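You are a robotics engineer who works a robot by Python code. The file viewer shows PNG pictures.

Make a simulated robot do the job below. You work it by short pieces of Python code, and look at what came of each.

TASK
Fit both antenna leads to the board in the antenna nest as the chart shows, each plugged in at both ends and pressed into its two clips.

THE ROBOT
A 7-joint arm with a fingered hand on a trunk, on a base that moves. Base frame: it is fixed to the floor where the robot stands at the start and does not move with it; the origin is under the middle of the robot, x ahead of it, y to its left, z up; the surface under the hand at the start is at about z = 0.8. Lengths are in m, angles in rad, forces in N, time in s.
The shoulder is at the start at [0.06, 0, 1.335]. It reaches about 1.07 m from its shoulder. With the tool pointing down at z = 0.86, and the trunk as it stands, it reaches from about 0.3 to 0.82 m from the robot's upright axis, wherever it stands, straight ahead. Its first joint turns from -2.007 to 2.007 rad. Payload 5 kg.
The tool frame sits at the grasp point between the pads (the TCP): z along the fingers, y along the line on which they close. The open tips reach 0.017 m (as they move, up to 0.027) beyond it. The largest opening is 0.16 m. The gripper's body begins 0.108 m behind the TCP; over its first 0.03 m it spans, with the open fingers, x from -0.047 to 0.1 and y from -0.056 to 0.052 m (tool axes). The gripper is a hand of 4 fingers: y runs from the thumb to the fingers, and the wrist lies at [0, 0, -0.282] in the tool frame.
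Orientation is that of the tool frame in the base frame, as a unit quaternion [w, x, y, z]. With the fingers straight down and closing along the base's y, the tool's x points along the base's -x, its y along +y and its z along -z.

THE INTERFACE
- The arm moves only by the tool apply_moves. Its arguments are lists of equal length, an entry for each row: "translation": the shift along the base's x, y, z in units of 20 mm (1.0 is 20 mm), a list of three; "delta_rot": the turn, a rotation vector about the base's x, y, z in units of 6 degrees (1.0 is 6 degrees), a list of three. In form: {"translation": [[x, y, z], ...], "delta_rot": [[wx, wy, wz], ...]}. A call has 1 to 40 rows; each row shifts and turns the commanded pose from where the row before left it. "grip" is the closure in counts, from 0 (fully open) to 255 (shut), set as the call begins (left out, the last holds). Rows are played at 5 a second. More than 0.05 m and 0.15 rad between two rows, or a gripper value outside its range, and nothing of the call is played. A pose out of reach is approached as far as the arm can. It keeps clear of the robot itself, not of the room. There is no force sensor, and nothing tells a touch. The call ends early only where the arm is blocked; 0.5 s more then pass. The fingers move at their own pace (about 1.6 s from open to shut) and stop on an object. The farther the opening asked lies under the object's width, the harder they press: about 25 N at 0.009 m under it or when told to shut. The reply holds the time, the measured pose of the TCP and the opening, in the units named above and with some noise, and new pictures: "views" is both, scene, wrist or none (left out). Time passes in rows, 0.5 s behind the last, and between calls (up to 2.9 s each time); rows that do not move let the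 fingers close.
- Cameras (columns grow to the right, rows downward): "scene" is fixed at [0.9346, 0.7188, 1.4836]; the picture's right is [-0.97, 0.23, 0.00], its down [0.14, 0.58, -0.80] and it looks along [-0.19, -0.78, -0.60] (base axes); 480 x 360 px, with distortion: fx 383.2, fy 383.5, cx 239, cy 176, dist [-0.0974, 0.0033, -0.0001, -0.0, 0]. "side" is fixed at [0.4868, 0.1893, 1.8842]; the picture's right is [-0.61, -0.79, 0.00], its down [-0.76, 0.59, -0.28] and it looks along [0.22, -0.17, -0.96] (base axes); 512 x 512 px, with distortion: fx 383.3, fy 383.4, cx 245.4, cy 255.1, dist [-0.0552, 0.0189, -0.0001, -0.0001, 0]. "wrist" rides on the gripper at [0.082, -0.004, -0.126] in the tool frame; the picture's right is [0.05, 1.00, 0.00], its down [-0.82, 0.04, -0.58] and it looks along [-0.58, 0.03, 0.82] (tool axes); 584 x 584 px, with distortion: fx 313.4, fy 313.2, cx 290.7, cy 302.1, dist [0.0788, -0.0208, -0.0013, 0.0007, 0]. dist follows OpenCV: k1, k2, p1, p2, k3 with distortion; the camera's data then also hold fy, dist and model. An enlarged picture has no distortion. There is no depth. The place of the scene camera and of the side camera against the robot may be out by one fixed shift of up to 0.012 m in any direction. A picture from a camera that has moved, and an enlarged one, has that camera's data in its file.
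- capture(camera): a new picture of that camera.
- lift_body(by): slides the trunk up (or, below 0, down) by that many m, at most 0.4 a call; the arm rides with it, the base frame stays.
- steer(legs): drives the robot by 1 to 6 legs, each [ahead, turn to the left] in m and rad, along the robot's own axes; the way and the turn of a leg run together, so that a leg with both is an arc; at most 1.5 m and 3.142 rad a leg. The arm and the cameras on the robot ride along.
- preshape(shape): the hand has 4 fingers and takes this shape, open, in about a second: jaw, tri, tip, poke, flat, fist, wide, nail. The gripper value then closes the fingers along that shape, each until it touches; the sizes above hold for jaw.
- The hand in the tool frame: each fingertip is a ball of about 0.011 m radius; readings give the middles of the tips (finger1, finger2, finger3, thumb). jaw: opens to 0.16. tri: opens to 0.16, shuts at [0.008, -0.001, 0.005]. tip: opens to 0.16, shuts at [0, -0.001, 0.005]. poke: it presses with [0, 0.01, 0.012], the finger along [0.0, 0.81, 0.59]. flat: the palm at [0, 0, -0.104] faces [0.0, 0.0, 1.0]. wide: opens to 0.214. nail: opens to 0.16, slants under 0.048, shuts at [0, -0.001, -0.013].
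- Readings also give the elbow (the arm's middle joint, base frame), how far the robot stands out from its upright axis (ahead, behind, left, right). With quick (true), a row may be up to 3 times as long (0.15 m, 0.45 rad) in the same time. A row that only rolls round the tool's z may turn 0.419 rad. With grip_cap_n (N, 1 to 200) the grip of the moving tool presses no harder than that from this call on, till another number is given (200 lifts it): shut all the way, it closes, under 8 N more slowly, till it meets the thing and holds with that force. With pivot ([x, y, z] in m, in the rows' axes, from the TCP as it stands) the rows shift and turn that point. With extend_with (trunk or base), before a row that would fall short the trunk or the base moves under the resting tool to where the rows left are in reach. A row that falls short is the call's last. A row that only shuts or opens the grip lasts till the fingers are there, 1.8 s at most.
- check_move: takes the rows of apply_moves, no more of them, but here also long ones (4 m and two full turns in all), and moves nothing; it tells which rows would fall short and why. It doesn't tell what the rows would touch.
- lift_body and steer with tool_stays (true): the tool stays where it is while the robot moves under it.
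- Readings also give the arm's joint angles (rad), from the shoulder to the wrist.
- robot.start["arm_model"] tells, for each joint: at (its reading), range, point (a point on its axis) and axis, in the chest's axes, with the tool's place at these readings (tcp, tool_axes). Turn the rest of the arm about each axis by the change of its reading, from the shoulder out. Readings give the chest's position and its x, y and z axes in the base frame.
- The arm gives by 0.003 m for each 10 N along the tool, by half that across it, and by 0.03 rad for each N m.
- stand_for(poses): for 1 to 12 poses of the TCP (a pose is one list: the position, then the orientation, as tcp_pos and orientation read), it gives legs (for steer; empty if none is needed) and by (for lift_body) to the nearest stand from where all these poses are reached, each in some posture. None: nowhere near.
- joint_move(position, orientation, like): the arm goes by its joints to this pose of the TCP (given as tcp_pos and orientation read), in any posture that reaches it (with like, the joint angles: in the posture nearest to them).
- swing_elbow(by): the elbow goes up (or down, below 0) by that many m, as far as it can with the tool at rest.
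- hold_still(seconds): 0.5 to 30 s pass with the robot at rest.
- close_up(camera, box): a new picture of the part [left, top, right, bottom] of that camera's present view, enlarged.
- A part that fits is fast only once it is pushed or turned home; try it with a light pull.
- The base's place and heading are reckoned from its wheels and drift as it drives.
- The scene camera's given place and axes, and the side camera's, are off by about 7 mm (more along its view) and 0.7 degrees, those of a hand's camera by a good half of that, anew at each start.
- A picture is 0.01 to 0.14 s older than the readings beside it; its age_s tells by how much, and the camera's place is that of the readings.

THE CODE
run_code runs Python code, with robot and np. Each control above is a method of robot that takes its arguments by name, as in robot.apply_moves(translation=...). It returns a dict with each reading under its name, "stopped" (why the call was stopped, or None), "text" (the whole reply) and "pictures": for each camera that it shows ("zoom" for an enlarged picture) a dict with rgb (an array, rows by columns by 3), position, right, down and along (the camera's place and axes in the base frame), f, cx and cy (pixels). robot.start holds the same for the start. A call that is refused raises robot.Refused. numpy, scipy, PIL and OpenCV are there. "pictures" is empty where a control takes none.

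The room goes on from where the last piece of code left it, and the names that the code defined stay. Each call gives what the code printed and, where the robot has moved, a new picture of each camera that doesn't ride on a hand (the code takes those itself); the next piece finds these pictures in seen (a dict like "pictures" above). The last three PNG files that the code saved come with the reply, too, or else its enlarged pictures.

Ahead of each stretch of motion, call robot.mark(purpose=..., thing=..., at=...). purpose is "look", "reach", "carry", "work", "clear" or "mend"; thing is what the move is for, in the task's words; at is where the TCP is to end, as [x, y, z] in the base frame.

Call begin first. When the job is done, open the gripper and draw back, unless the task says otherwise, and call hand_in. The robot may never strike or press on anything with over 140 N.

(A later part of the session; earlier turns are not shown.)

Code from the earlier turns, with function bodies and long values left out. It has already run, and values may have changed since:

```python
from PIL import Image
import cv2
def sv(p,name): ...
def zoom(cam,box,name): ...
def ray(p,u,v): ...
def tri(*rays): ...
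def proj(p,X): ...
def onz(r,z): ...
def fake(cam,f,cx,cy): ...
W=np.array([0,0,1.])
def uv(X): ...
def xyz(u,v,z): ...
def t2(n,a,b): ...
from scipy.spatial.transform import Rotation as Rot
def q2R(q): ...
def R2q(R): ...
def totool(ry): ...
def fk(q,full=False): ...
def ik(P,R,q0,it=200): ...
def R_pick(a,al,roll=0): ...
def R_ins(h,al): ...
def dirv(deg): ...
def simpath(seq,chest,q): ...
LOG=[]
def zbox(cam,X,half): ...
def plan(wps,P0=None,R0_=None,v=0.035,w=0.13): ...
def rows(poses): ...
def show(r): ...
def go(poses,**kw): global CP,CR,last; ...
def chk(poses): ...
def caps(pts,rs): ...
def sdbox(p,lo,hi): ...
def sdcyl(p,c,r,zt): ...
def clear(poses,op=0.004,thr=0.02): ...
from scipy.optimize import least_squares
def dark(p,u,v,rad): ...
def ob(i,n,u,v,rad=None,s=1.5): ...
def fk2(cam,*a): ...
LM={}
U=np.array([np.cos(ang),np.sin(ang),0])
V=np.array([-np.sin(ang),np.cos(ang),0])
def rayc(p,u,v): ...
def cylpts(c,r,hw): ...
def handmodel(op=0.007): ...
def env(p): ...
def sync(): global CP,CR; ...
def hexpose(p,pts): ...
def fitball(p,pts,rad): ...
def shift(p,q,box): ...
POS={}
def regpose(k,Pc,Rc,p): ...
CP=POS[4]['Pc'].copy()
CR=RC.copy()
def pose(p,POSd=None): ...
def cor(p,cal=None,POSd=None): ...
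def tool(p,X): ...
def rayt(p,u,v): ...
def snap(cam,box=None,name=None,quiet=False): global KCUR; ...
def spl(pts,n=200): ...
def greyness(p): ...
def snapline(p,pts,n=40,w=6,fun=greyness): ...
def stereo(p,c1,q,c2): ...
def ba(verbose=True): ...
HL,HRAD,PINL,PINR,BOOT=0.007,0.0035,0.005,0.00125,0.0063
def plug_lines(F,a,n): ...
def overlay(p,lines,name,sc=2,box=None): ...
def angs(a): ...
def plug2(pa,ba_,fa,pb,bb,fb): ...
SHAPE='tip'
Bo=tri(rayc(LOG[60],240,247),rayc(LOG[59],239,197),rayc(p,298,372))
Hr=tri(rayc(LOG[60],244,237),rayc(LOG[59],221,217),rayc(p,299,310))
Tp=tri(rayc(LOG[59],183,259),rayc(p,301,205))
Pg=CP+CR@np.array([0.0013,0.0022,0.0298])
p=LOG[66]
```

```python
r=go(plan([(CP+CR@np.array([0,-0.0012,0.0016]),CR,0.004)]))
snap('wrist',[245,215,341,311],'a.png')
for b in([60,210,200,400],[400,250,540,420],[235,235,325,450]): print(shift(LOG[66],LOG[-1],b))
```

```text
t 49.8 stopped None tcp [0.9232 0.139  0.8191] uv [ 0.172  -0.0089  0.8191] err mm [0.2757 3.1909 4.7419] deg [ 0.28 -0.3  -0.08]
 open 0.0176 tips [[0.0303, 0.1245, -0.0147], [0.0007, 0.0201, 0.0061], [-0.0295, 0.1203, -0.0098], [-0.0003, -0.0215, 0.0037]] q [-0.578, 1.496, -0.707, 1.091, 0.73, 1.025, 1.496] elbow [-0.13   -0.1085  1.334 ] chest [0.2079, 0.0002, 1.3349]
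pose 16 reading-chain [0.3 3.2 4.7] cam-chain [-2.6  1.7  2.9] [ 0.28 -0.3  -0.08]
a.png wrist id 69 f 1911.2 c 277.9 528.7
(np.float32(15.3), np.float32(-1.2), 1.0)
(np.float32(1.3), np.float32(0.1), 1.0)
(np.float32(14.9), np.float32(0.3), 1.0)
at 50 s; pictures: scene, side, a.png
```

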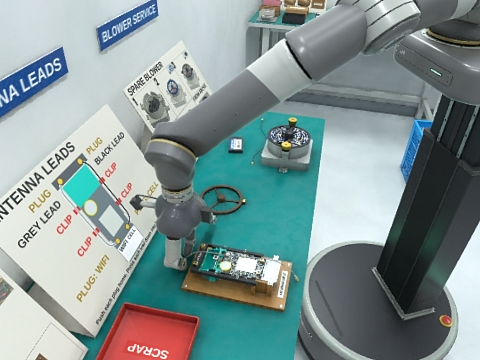

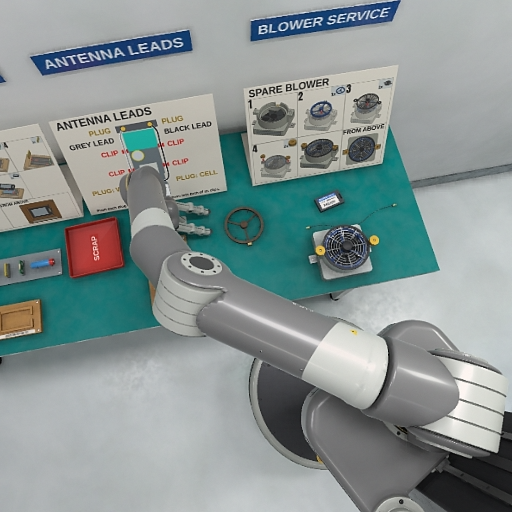

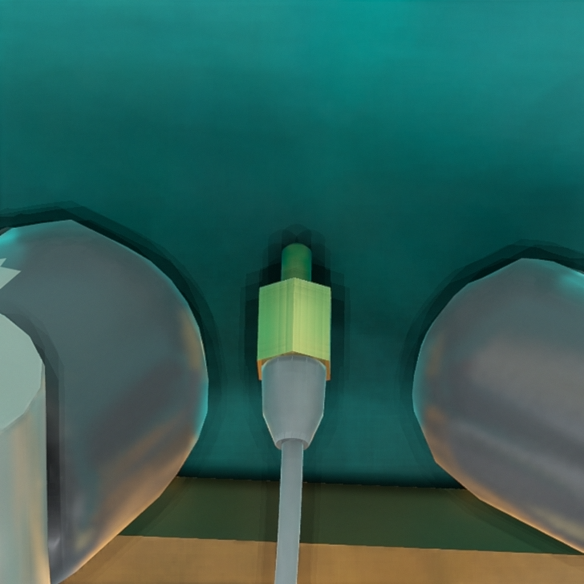

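```python
r=go(plan([(CP+CR@np.array([-0.0008,0,-0.0036]),CR,0.004)]))
snap('wrist',[245,215,341,311],'a.png')
for b in([60,210,200,400],[400,250,540,420],[235,235,325,450]): print(shift(LOG[66],LOG[-1],b))
r=go([(CP.copy(),CR.copy())],grip=254,grip_cap_n=12)
snap('wrist',[245,215,341,311],'b.png')
```

```text
t 50.5 stopped None tcp [0.922  0.1377 0.8203] uv [ 0.1715 -0.0106  0.8203] err mm [-0.2121  1.5265  2.3419] deg [-0.14 -0.08  0.03]
 open 0.018 tips [[0.0303, 0.1245, -0.0147], [0.0007, 0.0201, 0.0061], [-0.0304, 0.1164, -0.0069], [0.0002, -0.0228, 0.005]] q [-0.581, 1.492, -0.709, 1.096, 0.726, 1.026, 1.497] elbow [-0.1321 -0.106   1.3373] chest [0.2084, 0.0004, 1.3347]
pose 17 reading-chain [-0.2  1.5  2.3] cam-chain [-2.   2.3  1.1] [-0.14 -0.08  0.03]
a.png wrist id 70 f 1911.2 c 277.9 528.7
(np.float32(-10.3), np.float32(-5.7), 0.99)
(np.float32(1.2), np.float32(0.0), 0.99)
(np.float32(15.3), np.float32(-18.0), 0.99)
t 52.0 stopped None tcp [0.922  0.1375 0.8203] uv [ 0.1716 -0.0108  0.8203] err mm [-0.2121  1.3265  2.3419] deg [-0.14 -0.08  0.03]
 open 0.0018 tips [[0.03, 0.1139, -0.0067], [-0.0003, 0.0089, 0.0061], [-0.0306, 0.1122, -0.0057], [0.0004, -0.013, 0.0045]] q [-0.581, 1.492, -0.709, 1.094, 0.724, 1.028, 1.497] elbow [-0.1321 -0.106   1.3373] chest [0.2084, 0.0006, 1.3339]
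pose 18 reading-chain [-0.2  1.3  2.3] cam-chain [-1.8  2.2  1. ] [-0.14 -0.08  0.03]
b.png wrist id 71 f 1911.2 c 277.9 528.7
at 52 s; pictures: scene, side, a.png, b.png
```

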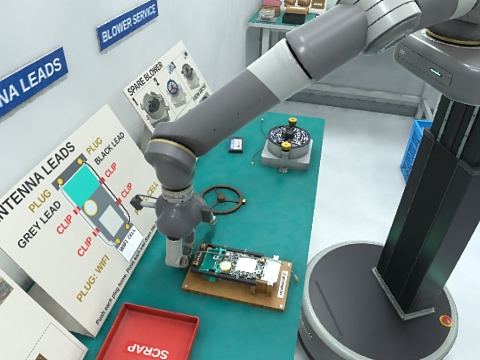

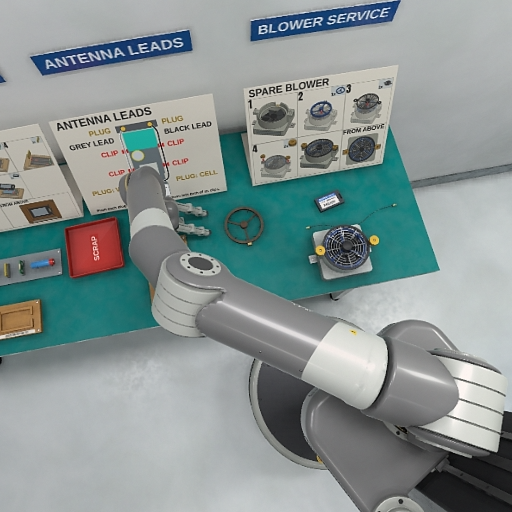

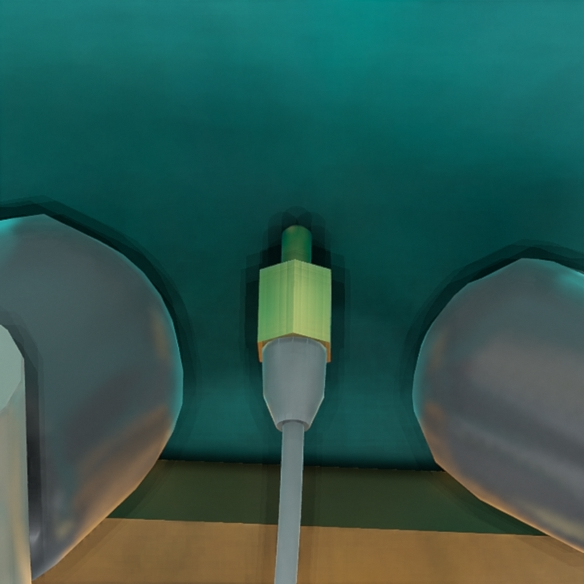

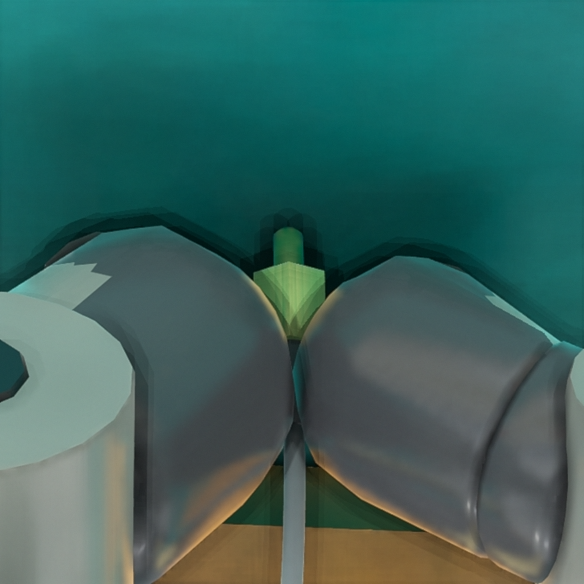

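```python
def handmodel(op=0.001):
    H={};e=(op-0.02)/2
    if SHAPE=='nail':
        tb,td,tm=(0,-0.0236-e,-0.0137),(0,-0.046-e,-0.0204),(0,-0.0675-e*0.6,-0.0563)
        fb,fd,fm=(0,0.019+e,-0.0132),(0,0.0436+e,-0.0198),(0,0.0655+e*0.6,-0.0529)
        nl=[(x,tb[1]+dy,-0.0018) for x in(-0.006,0.006) for dy in(-0.003,0.008)]+[(x,fb[1]-dy,-0.002) for x in(-0.0055,0.0055) for dy in(-0.003,0.007)]
    else:
        tb,td,tm=(0,-0.0225-e,0.0045),(0,-0.034-e,-0.0178),(0,-0.0583-e*0.6,-0.0515)
        fb,fd,fm=(0,0.019+e,0.0065),(0,0.038+e,-0.0114),(0,0.0537+e*0.6,-0.0494)
        nl=[(x,tb[1]-0.004,0.0192) for x in(-0.006,0.006)]+[(x,fb[1]-0.003,0.018) for x in(-0.0055,0.0055)]
    sps=[(0.1235,-0.013)]+([(0.1,0.002)] if op<0.008 else [])
    H['nails']=[(np.array(x),0.0) for x in nl]
    H['thtip']=caps([tb,td],[0.0122,0.0115]);H['ftip']=caps([fb,fd],[0.0104,0.0098])
    H['th']=cylpts(td,0.0125,0.013)+cylpts(tm,0.0155,0.015)+caps([td,tm,(0,-0.04,-0.11)],[0.012,0.014,0.015])
    H['f2']=cylpts(fd,0.0105,0.011)+cylpts(fm,0.012,0.012)+caps([fd,fm,(0,0.036,-0.108)],[0.0105,0.012,0.013])
    for s,n in((1,'f1'),(-1,'f3')):
        H[n]=[]
        for sp in sps: H[n]+=caps([(s*0.03,sp[0],sp[1]),(s*0.03,sp[0]-0.008,sp[1]-0.025),(s*0.03,0.08,-0.068),(s*0.03,0.036,-0.108)],[0.0115,0.014,0.016,0.016])
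    H['palm']=[(np.array([x,y,-0.135]),0.032) for x in(-0.022,0.022) for y in(-0.026,0.026)]+[(np.array([-0.055,0,-0.165]),0.022)]
    H['cam']=[(np.array([0.088,-0.004,-0.136]),0.025)]
    H['wrist']=caps([(0,0,-0.18),(0,0,-0.29)],[0.04,0.06])
    return H
TIP=np.array([0.0063,-0.001,0.0202]);AT=np.array([0.517,0,0.856])
def R_for(at,hdeg,adir=-W):
    at=at/np.linalg.norm(at);R=R_ins(dirv(hdeg),np.degrees(np.arctan2(at[2],at[0])))
    a=R@at;ax=np.cross(a,adir);s=np.linalg.norm(ax)
    return (Rot.from_rotvec(ax/s*np.arctan2(s,a@adir)).as_matrix() if s>1e-9 else np.eye(3))@R
Ri=R_for(AT,125)
Ph=LM['antL']+W*0.012-Ri@TIP
Rmid=Rot.from_rotvec(0.45*Rot.from_matrix(Ri@CR.T).as_rotvec()).as_matrix()@CR
ps=plan([(CP+W*0.02,CR,0.01),(xyz(0.168,-0.002,0.885),Rmid,0.015),(Ph+W*0.008,Ri,0.012),(Ph,Ri,0.008)])
clear(ps[1:]+[(Ph-W*0.017,Ri)],0.001,0.015);chk(ps)
robot.mark(purpose='carry',thing='grey lead, far plug',at=[float(x) for x in Ph-W*0.017])
r=go(ps)
snap('wrist',[225,170,375,320],'a.png')
snap('scene',[175,235,223,271],'b.png')
snap('scene',[160,200,320,320],'c.png')
```

```text
clear {('nails', 'antL'): (0.002, 11), ('nails', 'frame'): (0.0048, 11), ('nails', 'board'): (0.0021, 11), ('thtip', 'frame'): (0.0074, 11), ('thtip', 'board'): (0.0117, 11), ('thtip', 'antL'): (0.0017, 11), ('ftip', 'frame'): (0.0071, 11), ('ftip', 'board'): (0.0044, 11), ('ftip', 'antL'): (0.0008, 11), ('f1', 'frame'): (0.005, 11), ('f1', 'board'): (0.0136, 11)}
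every row is in reach
fingertips at the last pose, as now bent (base frame): [[0.793, 0.142, 0.878], [0.892, 0.187, 0.883], [0.787, 0.193, 0.908], [0.914, 0.189, 0.885]]
t 54.9 stopped None tcp [0.9024 0.1869 0.8877] uv [0.1317 0.0243 0.8877] err mm [0.0047 2.961  0.8838] deg [0.1  0.13 0.13]
 open 0.0018 tips [[0.0302, 0.095, 0.0047], [-0.0003, 0.0089, 0.0061], [-0.0298, 0.108, -0.0009], [-0.0006, -0.0128, 0.0032]] q [-0.422, 1.377, -0.618, 1.208, 0.986, 1.396, 1.918] elbow [-0.0905 -0.1446  1.3772] chest [0.207, 0.0003, 1.3341]
pose 19 reading-chain [0.  3.  0.9] cam-chain [-0.9  4.   0.3] [0.1  0.13 0.13]
a.png wrist id 72 f 1225.8 c 256.2 511.7
b.png scene id 73 f 3738.6 c 632.8 -576.5
c.png scene id 74 f 1119.1 c 236.9 -70.0
at 55 s; pictures: scene, side, a.png, b.png, c.png
```

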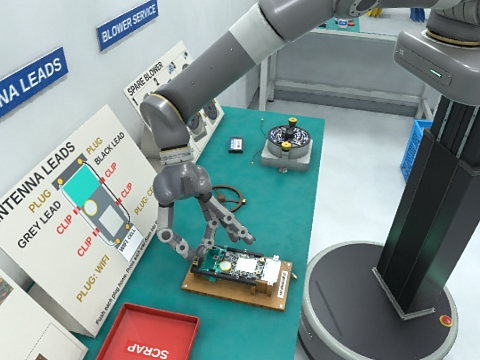

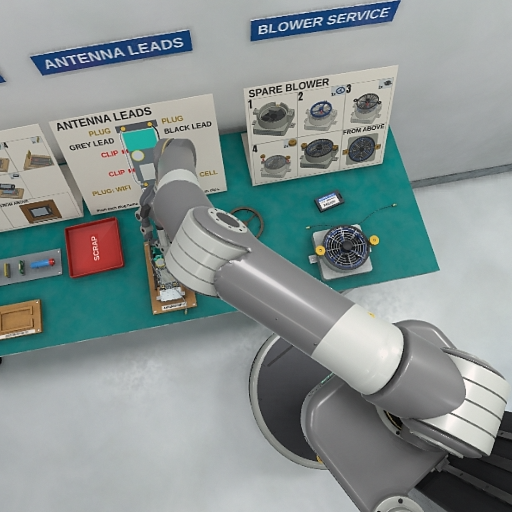

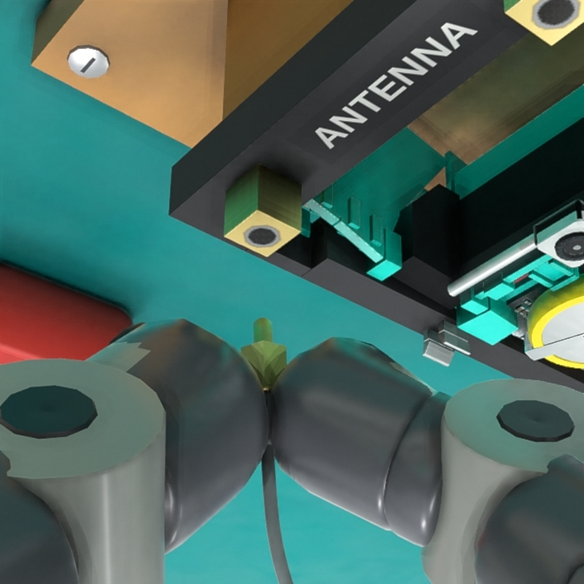

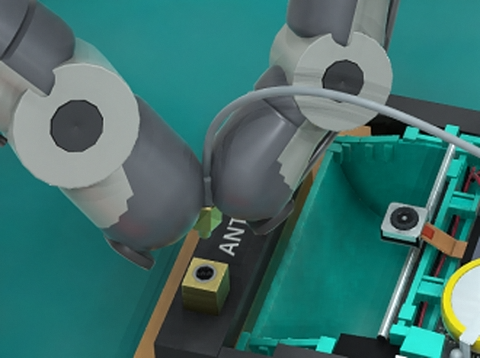

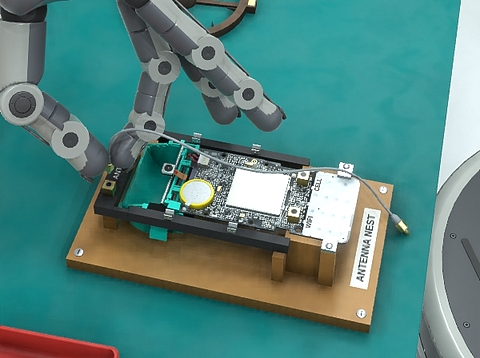

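```python
snap('wrist',[245,190,341,286],'a.png')
snap('scene',[184,250,208,268],'b.png')
snap('wrist',[310,150,406,246],'c.png')
```

```text
a.png wrist id 75 f 1911.2 c 277.9 679.2
b.png scene id 76 f 5487.6 c 859.4 -1016.4
c.png wrist id 77 f 1930.2 c -116.5 922.2
at 56 s; pictures: a.png, b.png, c.png
```

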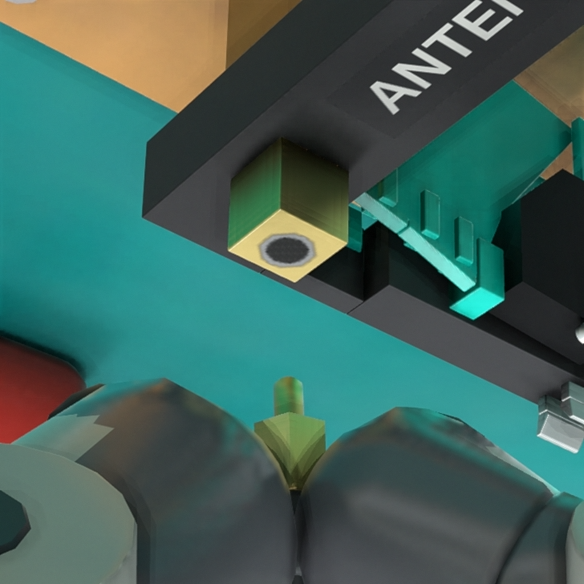

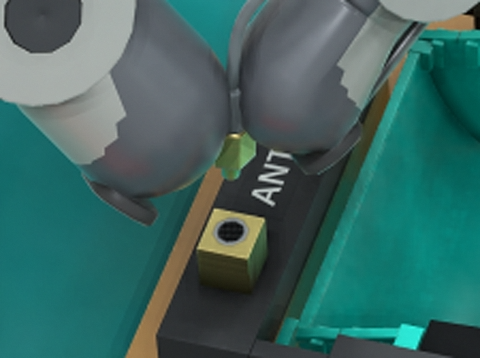

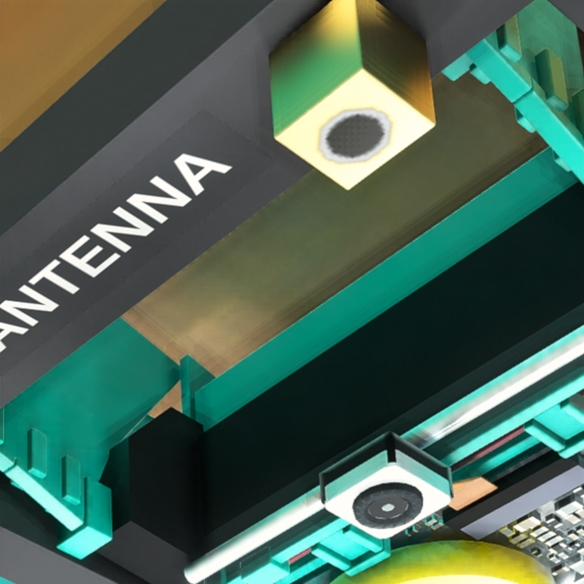

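```python
ob(75,'antL',287,249,s=1);ob(77,'antR',355,135,s=1.5);ob(77,'cam',388,508,s=1.5);ob(72,'sFL',88,62,s=3);ob(76,'antL',230,231,12)
ba(False)
def crop(p,box,sc):
    im=p['rgb'][box[1]:box[3],box[0]:box[2]];return cv2.resize(im,None,fx=sc,fy=sc,interpolation=cv2.INTER_CUBIC)
Tp,e=tri(rayc(LOG[75],288.5,383.5),rayc(LOG[76],231,174.5));print('tip',uv(Tp),e,tool(LOG[75],Tp),'rel',(uv(Tp)-uv(LM['antL']))*1000)
Fr,e=tri(rayc(LOG[75],289,435),rayc(LOG[76],233,158));print('front',uv(Fr),e,tool(LOG[75],Fr))
def onplane(r,P0,n): o,d=r;return o+d*((P0-o)@n)/(d@n)
L=plug_lines(Tp+W*0.005,-W,dirv(215))
i1=overlay(LOG[75],L,None,3,[210,360,370,560]);i2=overlay(LOG[76],L,None,5,[180,75,290,195]);Image.fromarray(np.hstack([i1,i2])).save('a.png')
Image.fromarray(np.hstack([crop(LOG[75],[210,360,370,560],3),crop(LOG[76],[180,75,290,195],5)])).save('b.png')
```

```text
rms 0.37 {'wrist': array([-0.8,  3.2, -4.3, -2.9, -5.2,  1.1]), 'scene': array([-7.5, 10.6,  8.5, -1.7,  5.1, -9. ]), 'side': array([4.2, 9.2, 2.4, 1. , 1.2, 5.9])} sd wrist [0.6 0.5 0.7 2.1 2.2 2.5]
 pose 0 est-chain mm [-0.2  0.   0.3] mrad [-0.1  0.4 -1.2]
 pose 1 est-chain mm [ 0.6 -0.4 -1.3] mrad [-2.2  1.1 -0. ]
 pose 2 est-chain mm [-0.2  0.1  0.1] mrad [-0.8  1.  -2.8]
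 pose 9 est-chain mm [-0.8  0.6 -0. ] mrad [ 0.8 -0.1 -1. ]
 pose 10 est-chain mm [-0.4  0.5  0.2] mrad [ 0.6 -0.5 -1. ]
 pose 19 est-chain mm [-0.6  1.5  0.4] mrad [1.6 1.3 1. ]
antL [0.9029 0.189  0.8538] [0.1311 0.0264 0.8538] [0.5 0.6 0.7]
antR [0.8793 0.1427 0.8539] [ 0.1312 -0.0256  0.8539] [0.4 0.5 0.7]
cell [0.7667 0.2102 0.8534] [ 0.0003 -0.0168  0.8534] [0.5 0.5 0.8]
wifi [0.7821 0.2405 0.8534] [0.0002 0.0172 0.8534] [0.5 0.5 0.8]
tip [0.13   0.0271 0.867 ] [1.1437203466759328e-05, 1.1437203466707845e-05] [ 0.0065 -0.001   0.0198] rel [-1.1359  0.7314 13.1967]
front [0.1292 0.0279 0.8715] [1.3789168448851974e-05, 1.3789168448954895e-05] [ 0.0032 -0.0008  0.0164]
at 56 s; pictures: a.png, b.png
```

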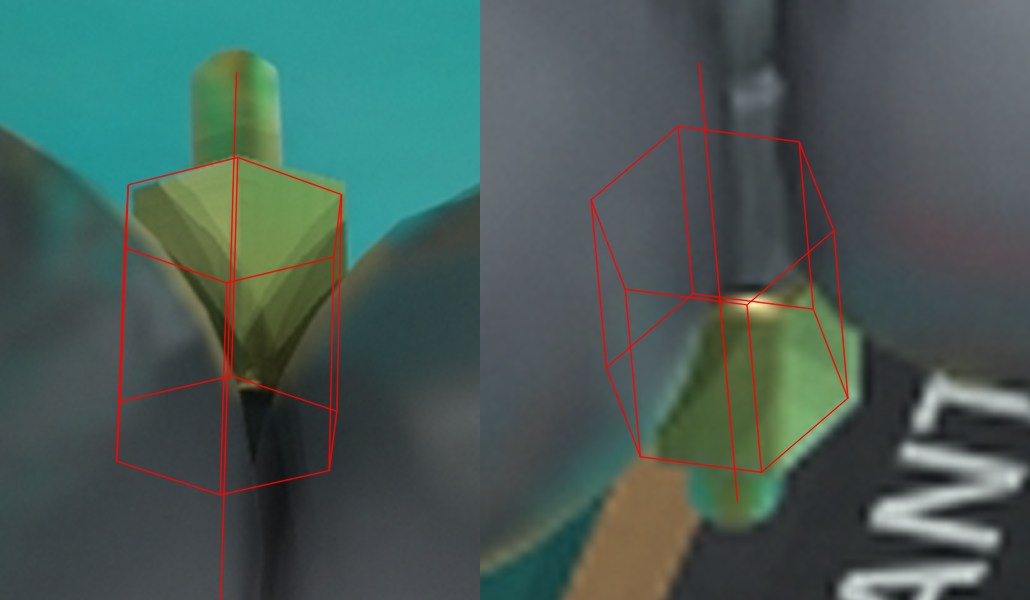

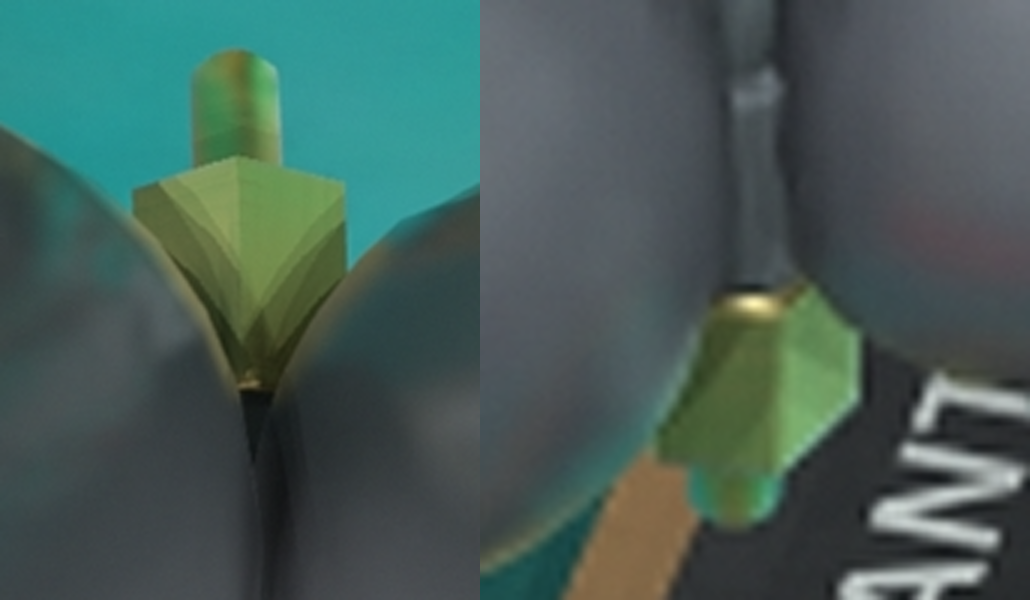

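```python
def plug_pts(F,Rp_):
    a,n,b=Rp_[:,2],Rp_[:,0],Rp_[:,1]
    cs=np.array([HRAD*(np.cos(t)*n+np.sin(t)*b) for t in np.arange(6)*np.pi/3+np.pi/6])
    return {'F':F+cs,'R':F-a*HL+cs,'tip':(F+a*PINL)[None],'boot':(F-a*(HL+BOOT))[None],'Fc':F[None],'Rc':(F-a*HL)[None]}
def fitplug(obs,F,a,n,free=False):
    a=a/np.linalg.norm(a);n=n-a*(n@a);n/=np.linalg.norm(n);R0_=np.c_[n,np.cross(a,n),a]
    qs={id(o[0]):cor(o[0]) for o in obs}
    def f(x):
        global HL,HRAD,PINL,BOOT
        if free: HL,HRAD,PINL,BOOT=x[6:]
        pts=plug_pts(x[:3],Rot.from_rotvec(x[3:6]).as_matrix()@R0_);res=[]
        for p,k,u,v,s in obs:
            d=np.array([proj(qs[id(p)],X)-[u,v] for X in pts[k]]);res+=list(d[np.argmin((d**2).sum(1))]/s)
        res+=list(x[3:6]/0.5)
        if free: res+=list((x[6:]-[0.007,0.0035,0.005,0.0063])/0.0005)
        return np.array(res)
    s=least_squares(f,np.r_[F,0,0,0,[HL,HRAD,PINL,BOOT] if free else []],x_scale=np.r_[[0.001]*3,[0.1]*3,[0.001]*4 if free else []])
    f(s.x);Rn_=Rot.from_rotvec(s.x[3:6]).as_matrix()@R0_
    print('fit res',s.fun[:2*len(obs)].round(1),'dims',HL,HRAD,PINL,BOOT)
    return s.x[:3],Rn_[:,2],Rn_[:,0]
w,s_=LOG[75],LOG[76]
obs=[(w,'F',289.4,411.7,1),(w,'F',254,422.7,1),(w,'F',325,420.4,1),(w,'R',292.4,485,1.5),(w,'tip',288.3,383,1.5),
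(s_,'F',215,165.6,1),(s_,'F',239.4,169.4,1),(s_,'F',255.6,154.2,1),(s_,'R',239.4,137,1.5),(s_,'boot',235.1,90,2),(s_,'tip',230.6,174,1)]
F,a,n=fitplug(obs,Tp+W*0.005,-W,dirv(215),True)
print(angs(a),[a@U,a@V],'tip rel',(uv(F+a*PINL)-uv(LM['antL']))*1000,'a tool',pose(w)[1].T@a,tool(w,F+a*PINL))
L=plug_lines(F,a,n)
i1=overlay(w,L,None,3,[210,360,370,560]);i2=overlay(s_,L,None,5,[180,75,290,195]);Image.fromarray(np.hstack([i1,i2])).save('a.png')
for a_ in[(228,248),(280,208),(347,243),(296,281)]: print(uv(onz(rayc(w,*a_),LM['antL'][2]))-uv(LM['antL']))
for a_ in[(265,250),(309,247),(259,250),(316,247)]: print(np.linalg.norm(onz(rayc(w,*a_),LM['antL'][2])-LM['antL']))
```

```text
fit res [ 0.1  0.   0.4  0.6  0.3 -0.2  0.2 -0.1 -0.2 -0.3 -0.2  0.7 -0.1 -0.  -0.3  0.2  0.5 -0.1 -1.4 -0.2 -0.2 -0.3] dims 0.0068949272893391814 0.0034888478478657297 0.004810020821461146 0.006174462844837346
az 5.4 droop 85.7 [np.float64(0.07546060307955278), np.float64(0.007133516433252253)] tip rel [-0.9955  0.5933 13.2206] a tool [ 0.549  -0.0669  0.8331] [ 0.0067 -0.0011  0.0196]
[0.0042 0.0032 0.    ]
[ 0.0041 -0.0043  0.    ]
[-0.0036 -0.0041  0.    ]
[-0.0036  0.0033  0.    ]
0.001981993437803902
0.0019877488960340067
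0.0025176848281721347
0.002605488259177004
at 56 s; pictures: a.png
```

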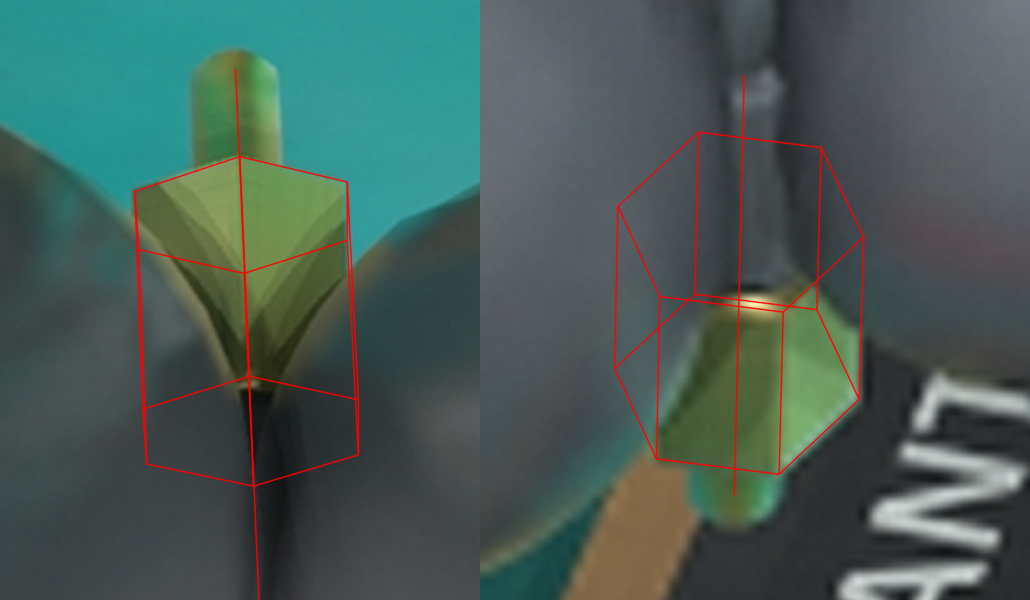

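```python
def rot_to(a,b):
    ax=np.cross(a,b);s=np.linalg.norm(ax);return Rot.from_rotvec(ax/max(s,1e-12)*np.arctan2(s,a@b)).as_matrix()
def corr(p,tip,a,target):
    """commanded pose that brings the measured tip to target and the axis a straight down"""
    P,R=pose(p);dR=rot_to(a,-W);P1=target+dR@(P-tip)
    return CP+(P1-P),dR@CR
P1,R1=corr(w,F+a*PINL,a,LM['antL']+W*0.0025)
ps=plan([(P1,R1,0.004)],w=0.03);clear(ps+[(P1-W*0.0075,R1)],0.001,0.008)
r=go(ps)
w=snap('wrist',[245,190,341,286],'c.png')
s_=snap('scene',[184,250,208,268],'b.png')
Image.fromarray(np.hstack([crop(w,[210,310,370,510],3),crop(s_,[180,140,290,260],5)])).save('a.png')
```

```text
clear {('nails', 'antL'): (0.0016, 3), ('thtip', 'antL'): (0.0016, 3), ('ftip', 'antL'): (0.0003, 3), ('nails', 'frame'): (0.004, 3), ('nails', 'board'): (0.0018, 3), ('thtip', 'frame'): (0.006, 3), ('ftip', 'frame'): (0.0064, 3), ('ftip', 'board'): (0.0037, 3), ('f1', 'frame'): (0.0074, 3)}
t 56.7 stopped None tcp [0.9047 0.1866 0.8774] uv [0.1339 0.025  0.8774] err mm [0.2664 4.2087 1.4622] deg [-0.05 -0.04 -0.08]
 open 0.0018 tips [[0.0302, 0.095, 0.0047], [-0.0003, 0.0089, 0.0061], [-0.0298, 0.108, -0.0009], [-0.0006, -0.0128, 0.0032]] q [-0.374, 1.443, -0.611, 1.082, 0.92, 1.491, 1.969] elbow [-0.0718 -0.1583  1.3508] chest [0.207, 0.0003, 1.3341]
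pose 20 reading-chain [0.3 4.2 1.5] cam-chain [-1.6  4.2  0.3] [-0.05 -0.04 -0.08]
c.png wrist id 78 f 1911.2 c 277.9 679.2
b.png scene id 79 f 5487.6 c 859.4 -1016.4
at 57 s; pictures: scene, side, c.png, b.png, a.png
```

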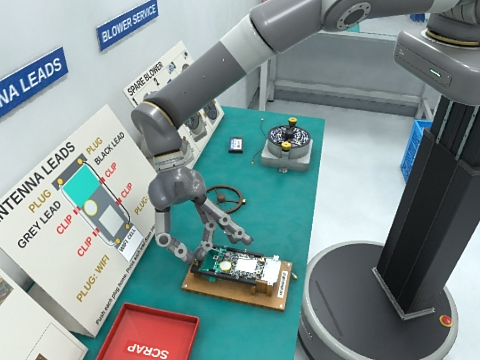

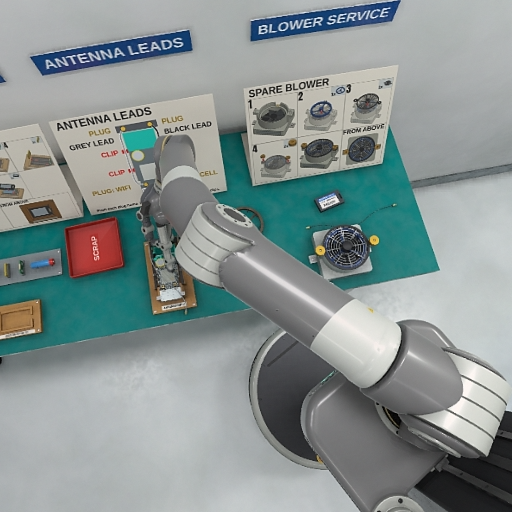

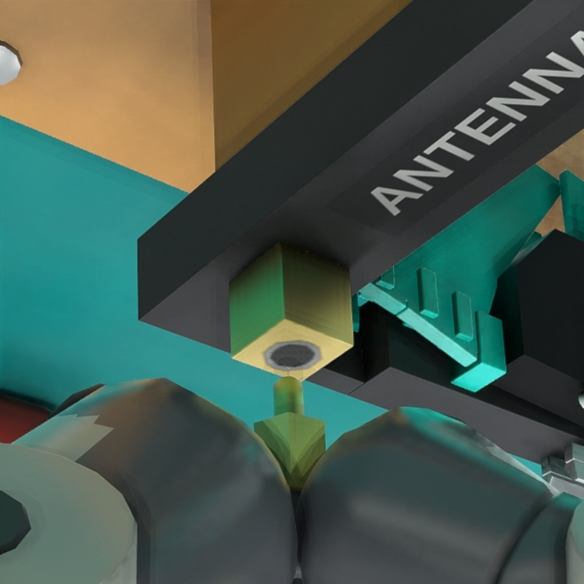

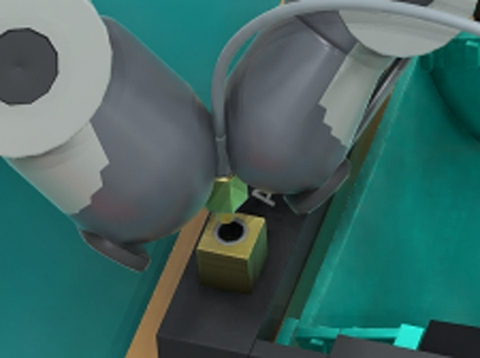

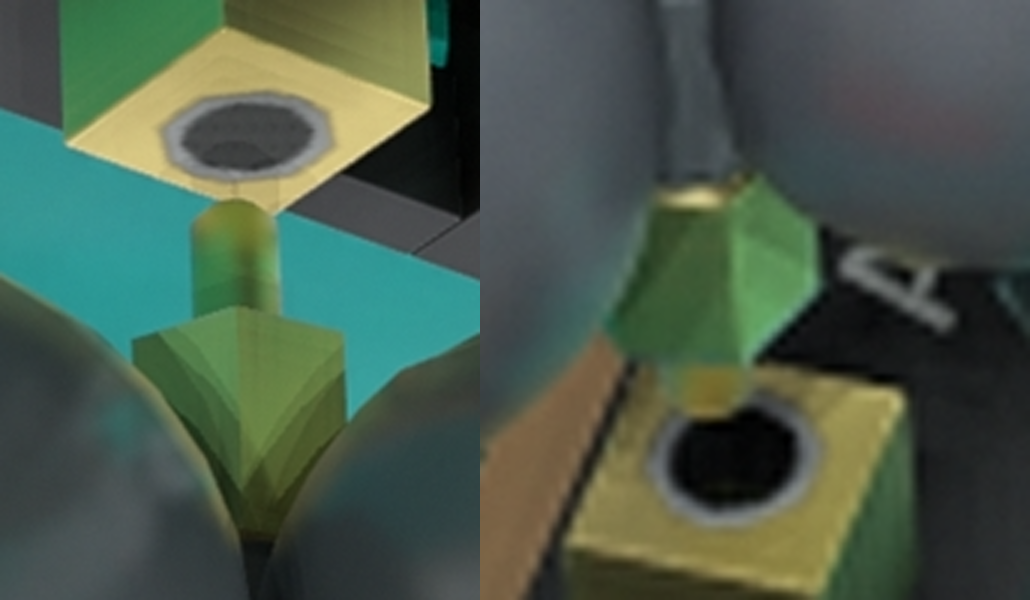

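```python
def rel(w,s_,hw,hs,tw,ts):
    H_,e1=tri(rayc(w,*hw),rayc(s_,*hs));T_,e2=tri(rayc(w,*tw),rayc(s_,*ts))
    d=T_-H_;print('hole',uv(H_),round(e1[0]*1000,2),'tip-hole uvz mm',(np.array([d@U,d@V,d[2]])*1000).round(2),round(e2[0]*1000,2));return d
print(shift(LOG[76],s_,[214,125,258,178]),shift(LOG[75],w,[250,405,330,490]))
d=rel(w,s_,(292.3,355.3),(230.3,231.3),(288.3,383),(224.6,218.3))
```

```text
(np.float32(-9.1), np.float32(43.5), 0.7) (np.float32(0.1), np.float32(-0.1), 0.94)
hole [0.1311 0.0263 0.8536] 0.07 tip-hole uvz mm [0.56 0.15 2.86] 0.15
at 57 s; pictures: none, as the robot has not moved
```

```python
robot.mark(purpose='work',thing='grey lead, far plug into the left antenna jack',at=[float(x) for x in CP-W*0.009])
P1=CP-np.r_[d[:2],0]
r=go(plan([(P1-W*0.0012,CR,0.002),(P1-W*0.0057,CR,0.0016)]))
w=snap('wrist',[245,190,341,286],'c.png')
s_=snap('scene',[184,250,208,268],'b.png')
Image.fromarray(np.hstack([crop(w,[210,310,370,510],3),crop(s_,[180,140,290,260],5)])).save('a.png')
```

```text
t 57.8 stopped None tcp [0.9028 0.1841 0.8723] uv [0.1333 0.022  0.8723] err mm [-1.0697  1.5907  2.0622] deg [ 0.03 -0.11 -0.1 ]
 open 0.0018 tips [[0.0302, 0.095, 0.0047], [-0.0003, 0.0089, 0.0061], [-0.0298, 0.108, -0.0009], [-0.0006, -0.0128, 0.0032]] q [-0.37, 1.45, -0.607, 1.079, 0.925, 1.484, 1.965] elbow [-0.0695 -0.1565  1.3497] chest [0.2072, 0.0004, 1.334]
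pose 21 reading-chain [-1.1  1.6  2.1] cam-chain [-1.7  4.5  1.9] [ 0.03 -0.11 -0.1 ]
c.png wrist id 80 f 1911.2 c 277.9 679.2
b.png scene id 81 f 5487.6 c 859.4 -1016.4
at 58 s; pictures: scene, side, c.png, b.png, a.png
```

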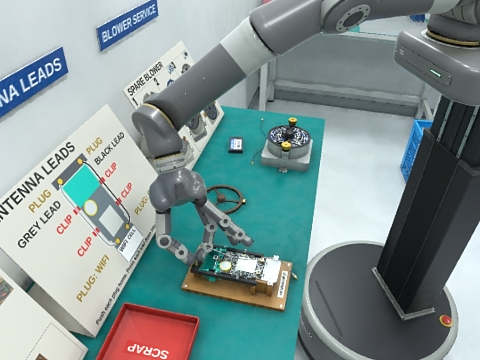

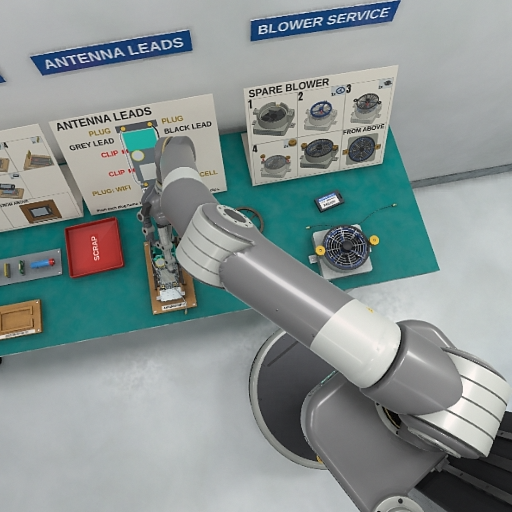

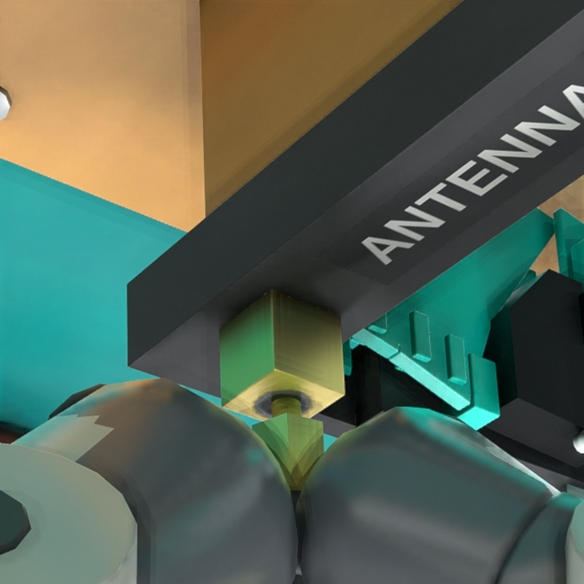

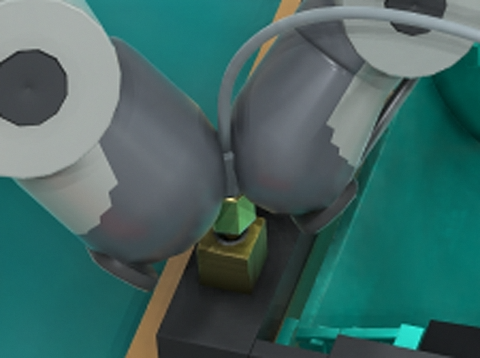

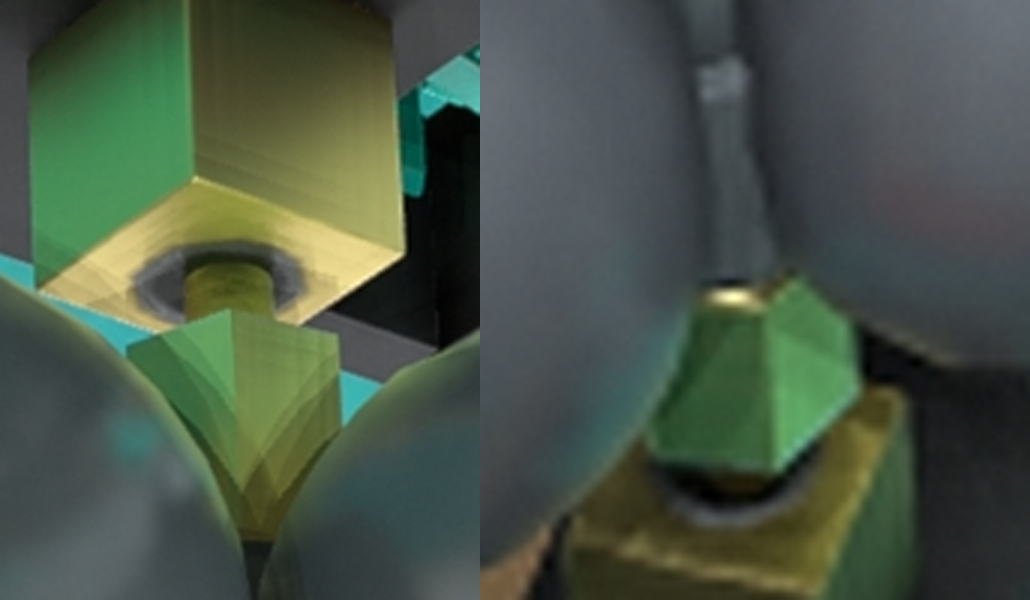

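```python
yh=CR[:,1].copy();yh[2]=0
r=go(plan([(CP-yh*0.0003-W*0.005,CR,0.0013)]))
w=snap('wrist',[245,190,341,286],'c.png')
s_=snap('scene',[184,250,208,268],'b.png')
Image.fromarray(np.hstack([crop(w,[210,310,370,510],3),crop(s_,[180,140,290,260],5)])).save('a.png')
```

```text
t 58.9 stopped None tcp [0.9034 0.1838 0.8684] uv [0.134  0.022  0.8684] err mm [-0.7661  1.2492  3.1622] deg [ 0.03 -0.11 -0.1 ]
 open 0.0019 tips [[0.0302, 0.095, 0.0047], [-0.0003, 0.0089, 0.0061], [-0.0298, 0.108, -0.0009], [-0.0006, -0.0128, 0.0032]] q [-0.368, 1.457, -0.604, 1.075, 0.929, 1.478, 1.965] elbow [-0.07   -0.1572  1.3429] chest [0.207, 0.0003, 1.3341]
pose 22 reading-chain [-0.8  1.2  3.2] cam-chain [-2.2  3.   2.6] [ 0.03 -0.11 -0.1 ]
c.png wrist id 82 f 1911.2 c 277.9 679.2
b.png scene id 83 f 5487.6 c 859.4 -1016.4
at 59 s; pictures: scene, side, c.png, b.png, a.png
```

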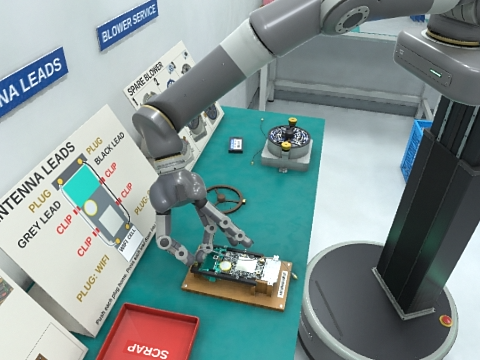

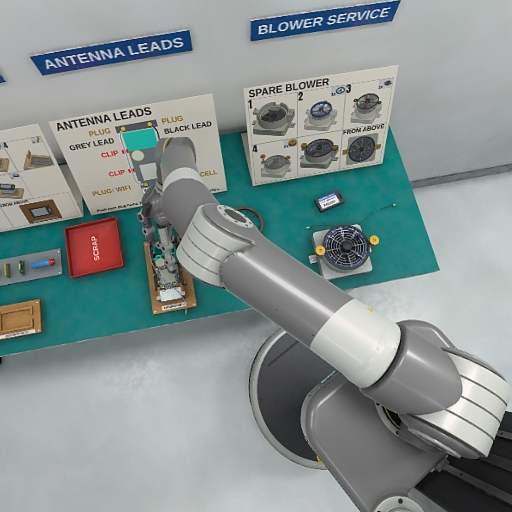

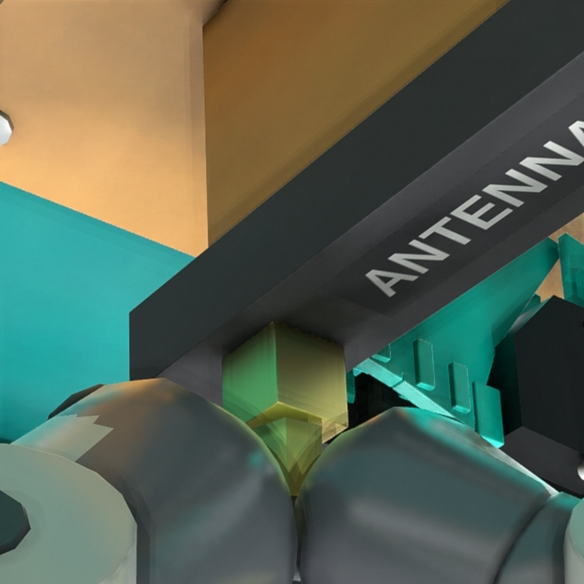

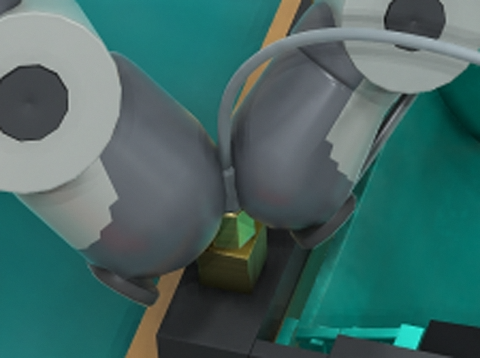

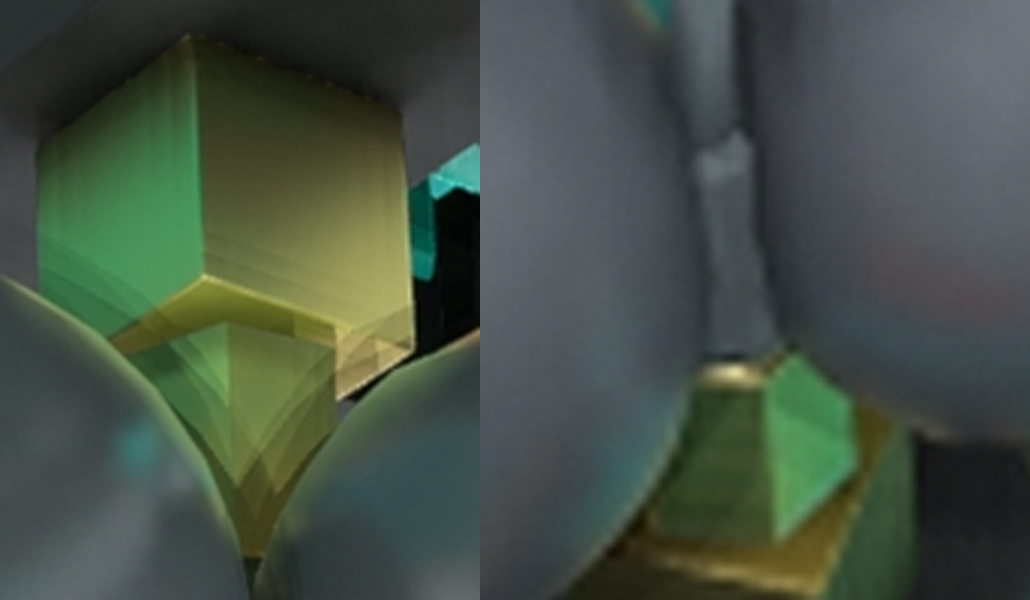

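```python
def cw(x,y,o=(210,310),sc=3): return ((x+0.5)/sc-0.5+o[0],(y+0.5)/sc-0.5+o[1])
def cs(x,y,o=(180,140),sc=5,x0=480): return ((x-x0+0.5)/sc-0.5+o[0],(y+0.5)/sc-0.5+o[1])
def localize(p,obs):
    """shift the pose of a wrist picture so that known points fall where they are seen"""
    k=p['k']
    def f(x):
        q=cor(p,None,{k:np.r_[x,POS[k]['d'][3:]]});return np.r_[np.ravel([(proj(q,X)-a)/0.7 for X,a in obs]),x/0.002]
    s=least_squares(f,np.zeros(3),x_scale=0.001);POS[k]['d']=np.r_[s.x,POS[k]['d'][3:]];print('loc',(s.x*1000).round(2),s.fun.round(1))
JH=0.0038
def jc(n,su,sv,dz=0): return LM[n]+U*su*JH+V*sv*JH-W*(0.00027+dz)
localize(w,[(jc('antL',1,-1),cw(204,275)),(jc('antL',-1,-1),cw(413,349))])
obs=[(w,'F',*cw(227,322),1),(w,'F',*cw(333,346),1),(w,'R',*cw(245,548),2),(s_,'F',*cs(777,541),1),(s_,'F',*cs(855,470),1),(s_,'F',*cs(658,530),1.5),(s_,'R',*cs(765,387),1.5),(s_,'boot',*cs(722,150),2)]
F,a,n=fitplug(obs,LM['antL'],-W,dirv(215));print((uv(F)-uv(LM['antL']))*1000+[0,0,0.27],angs(a))
```

```text
loc [-0.07  0.18  2.54] [-0.5  0.2  0.5 -0.2 -0.   0.1  1.3]
fit res [ 0.1  0.4  0.3 -0.1 -0.3 -0.6 -0.4  0.6 -0.  -0.4 -0.5  0.1  0.5 -0.3  0.   0.2] dims 0.0068949272893391814 0.0034888478478657297 0.004810020821461146 0.006174462844837346
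[-0.0325  0.0473  0.4236] az 3.6 droop 88.2
at 59 s; pictures: none, as the robot has not moved
```

```python
r=go(plan([(CP-W*0.003,CR,0.001)]))
w=snap('wrist',[245,190,341,286],'c.png')
s_=snap('scene',[184,250,208,268],'b.png')
Image.fromarray(np.hstack([crop(w,[210,310,370,510],3),crop(s_,[180,140,290,260],5)])).save('a.png')
```

```text
t 59.7 stopped None tcp [0.9043 0.1843 0.8673] uv [0.1345 0.0228 0.8673] err mm [0.1339 1.7492 5.0622] deg [0.2  0.03 0.02]
 open 0.0022 tips [[0.0302, 0.095, 0.0047], [-0.0003, 0.0096, 0.0058], [-0.0298, 0.108, -0.0009], [-0.0006, -0.0128, 0.0032]] q [-0.365, 1.463, -0.604, 1.065, 0.929, 1.482, 1.967] elbow [-0.0689 -0.1593  1.3434] chest [0.207, 0.0001, 1.3349]
pose 23 reading-chain [0.1 1.7 5.1] cam-chain [-0.9  3.   3.8] [0.2  0.03 0.02]
c.png wrist id 84 f 1911.2 c 277.9 679.2
b.png scene id 85 f 5487.6 c 859.4 -1016.4
at 60 s; pictures: scene, side, c.png, b.png, a.png
```

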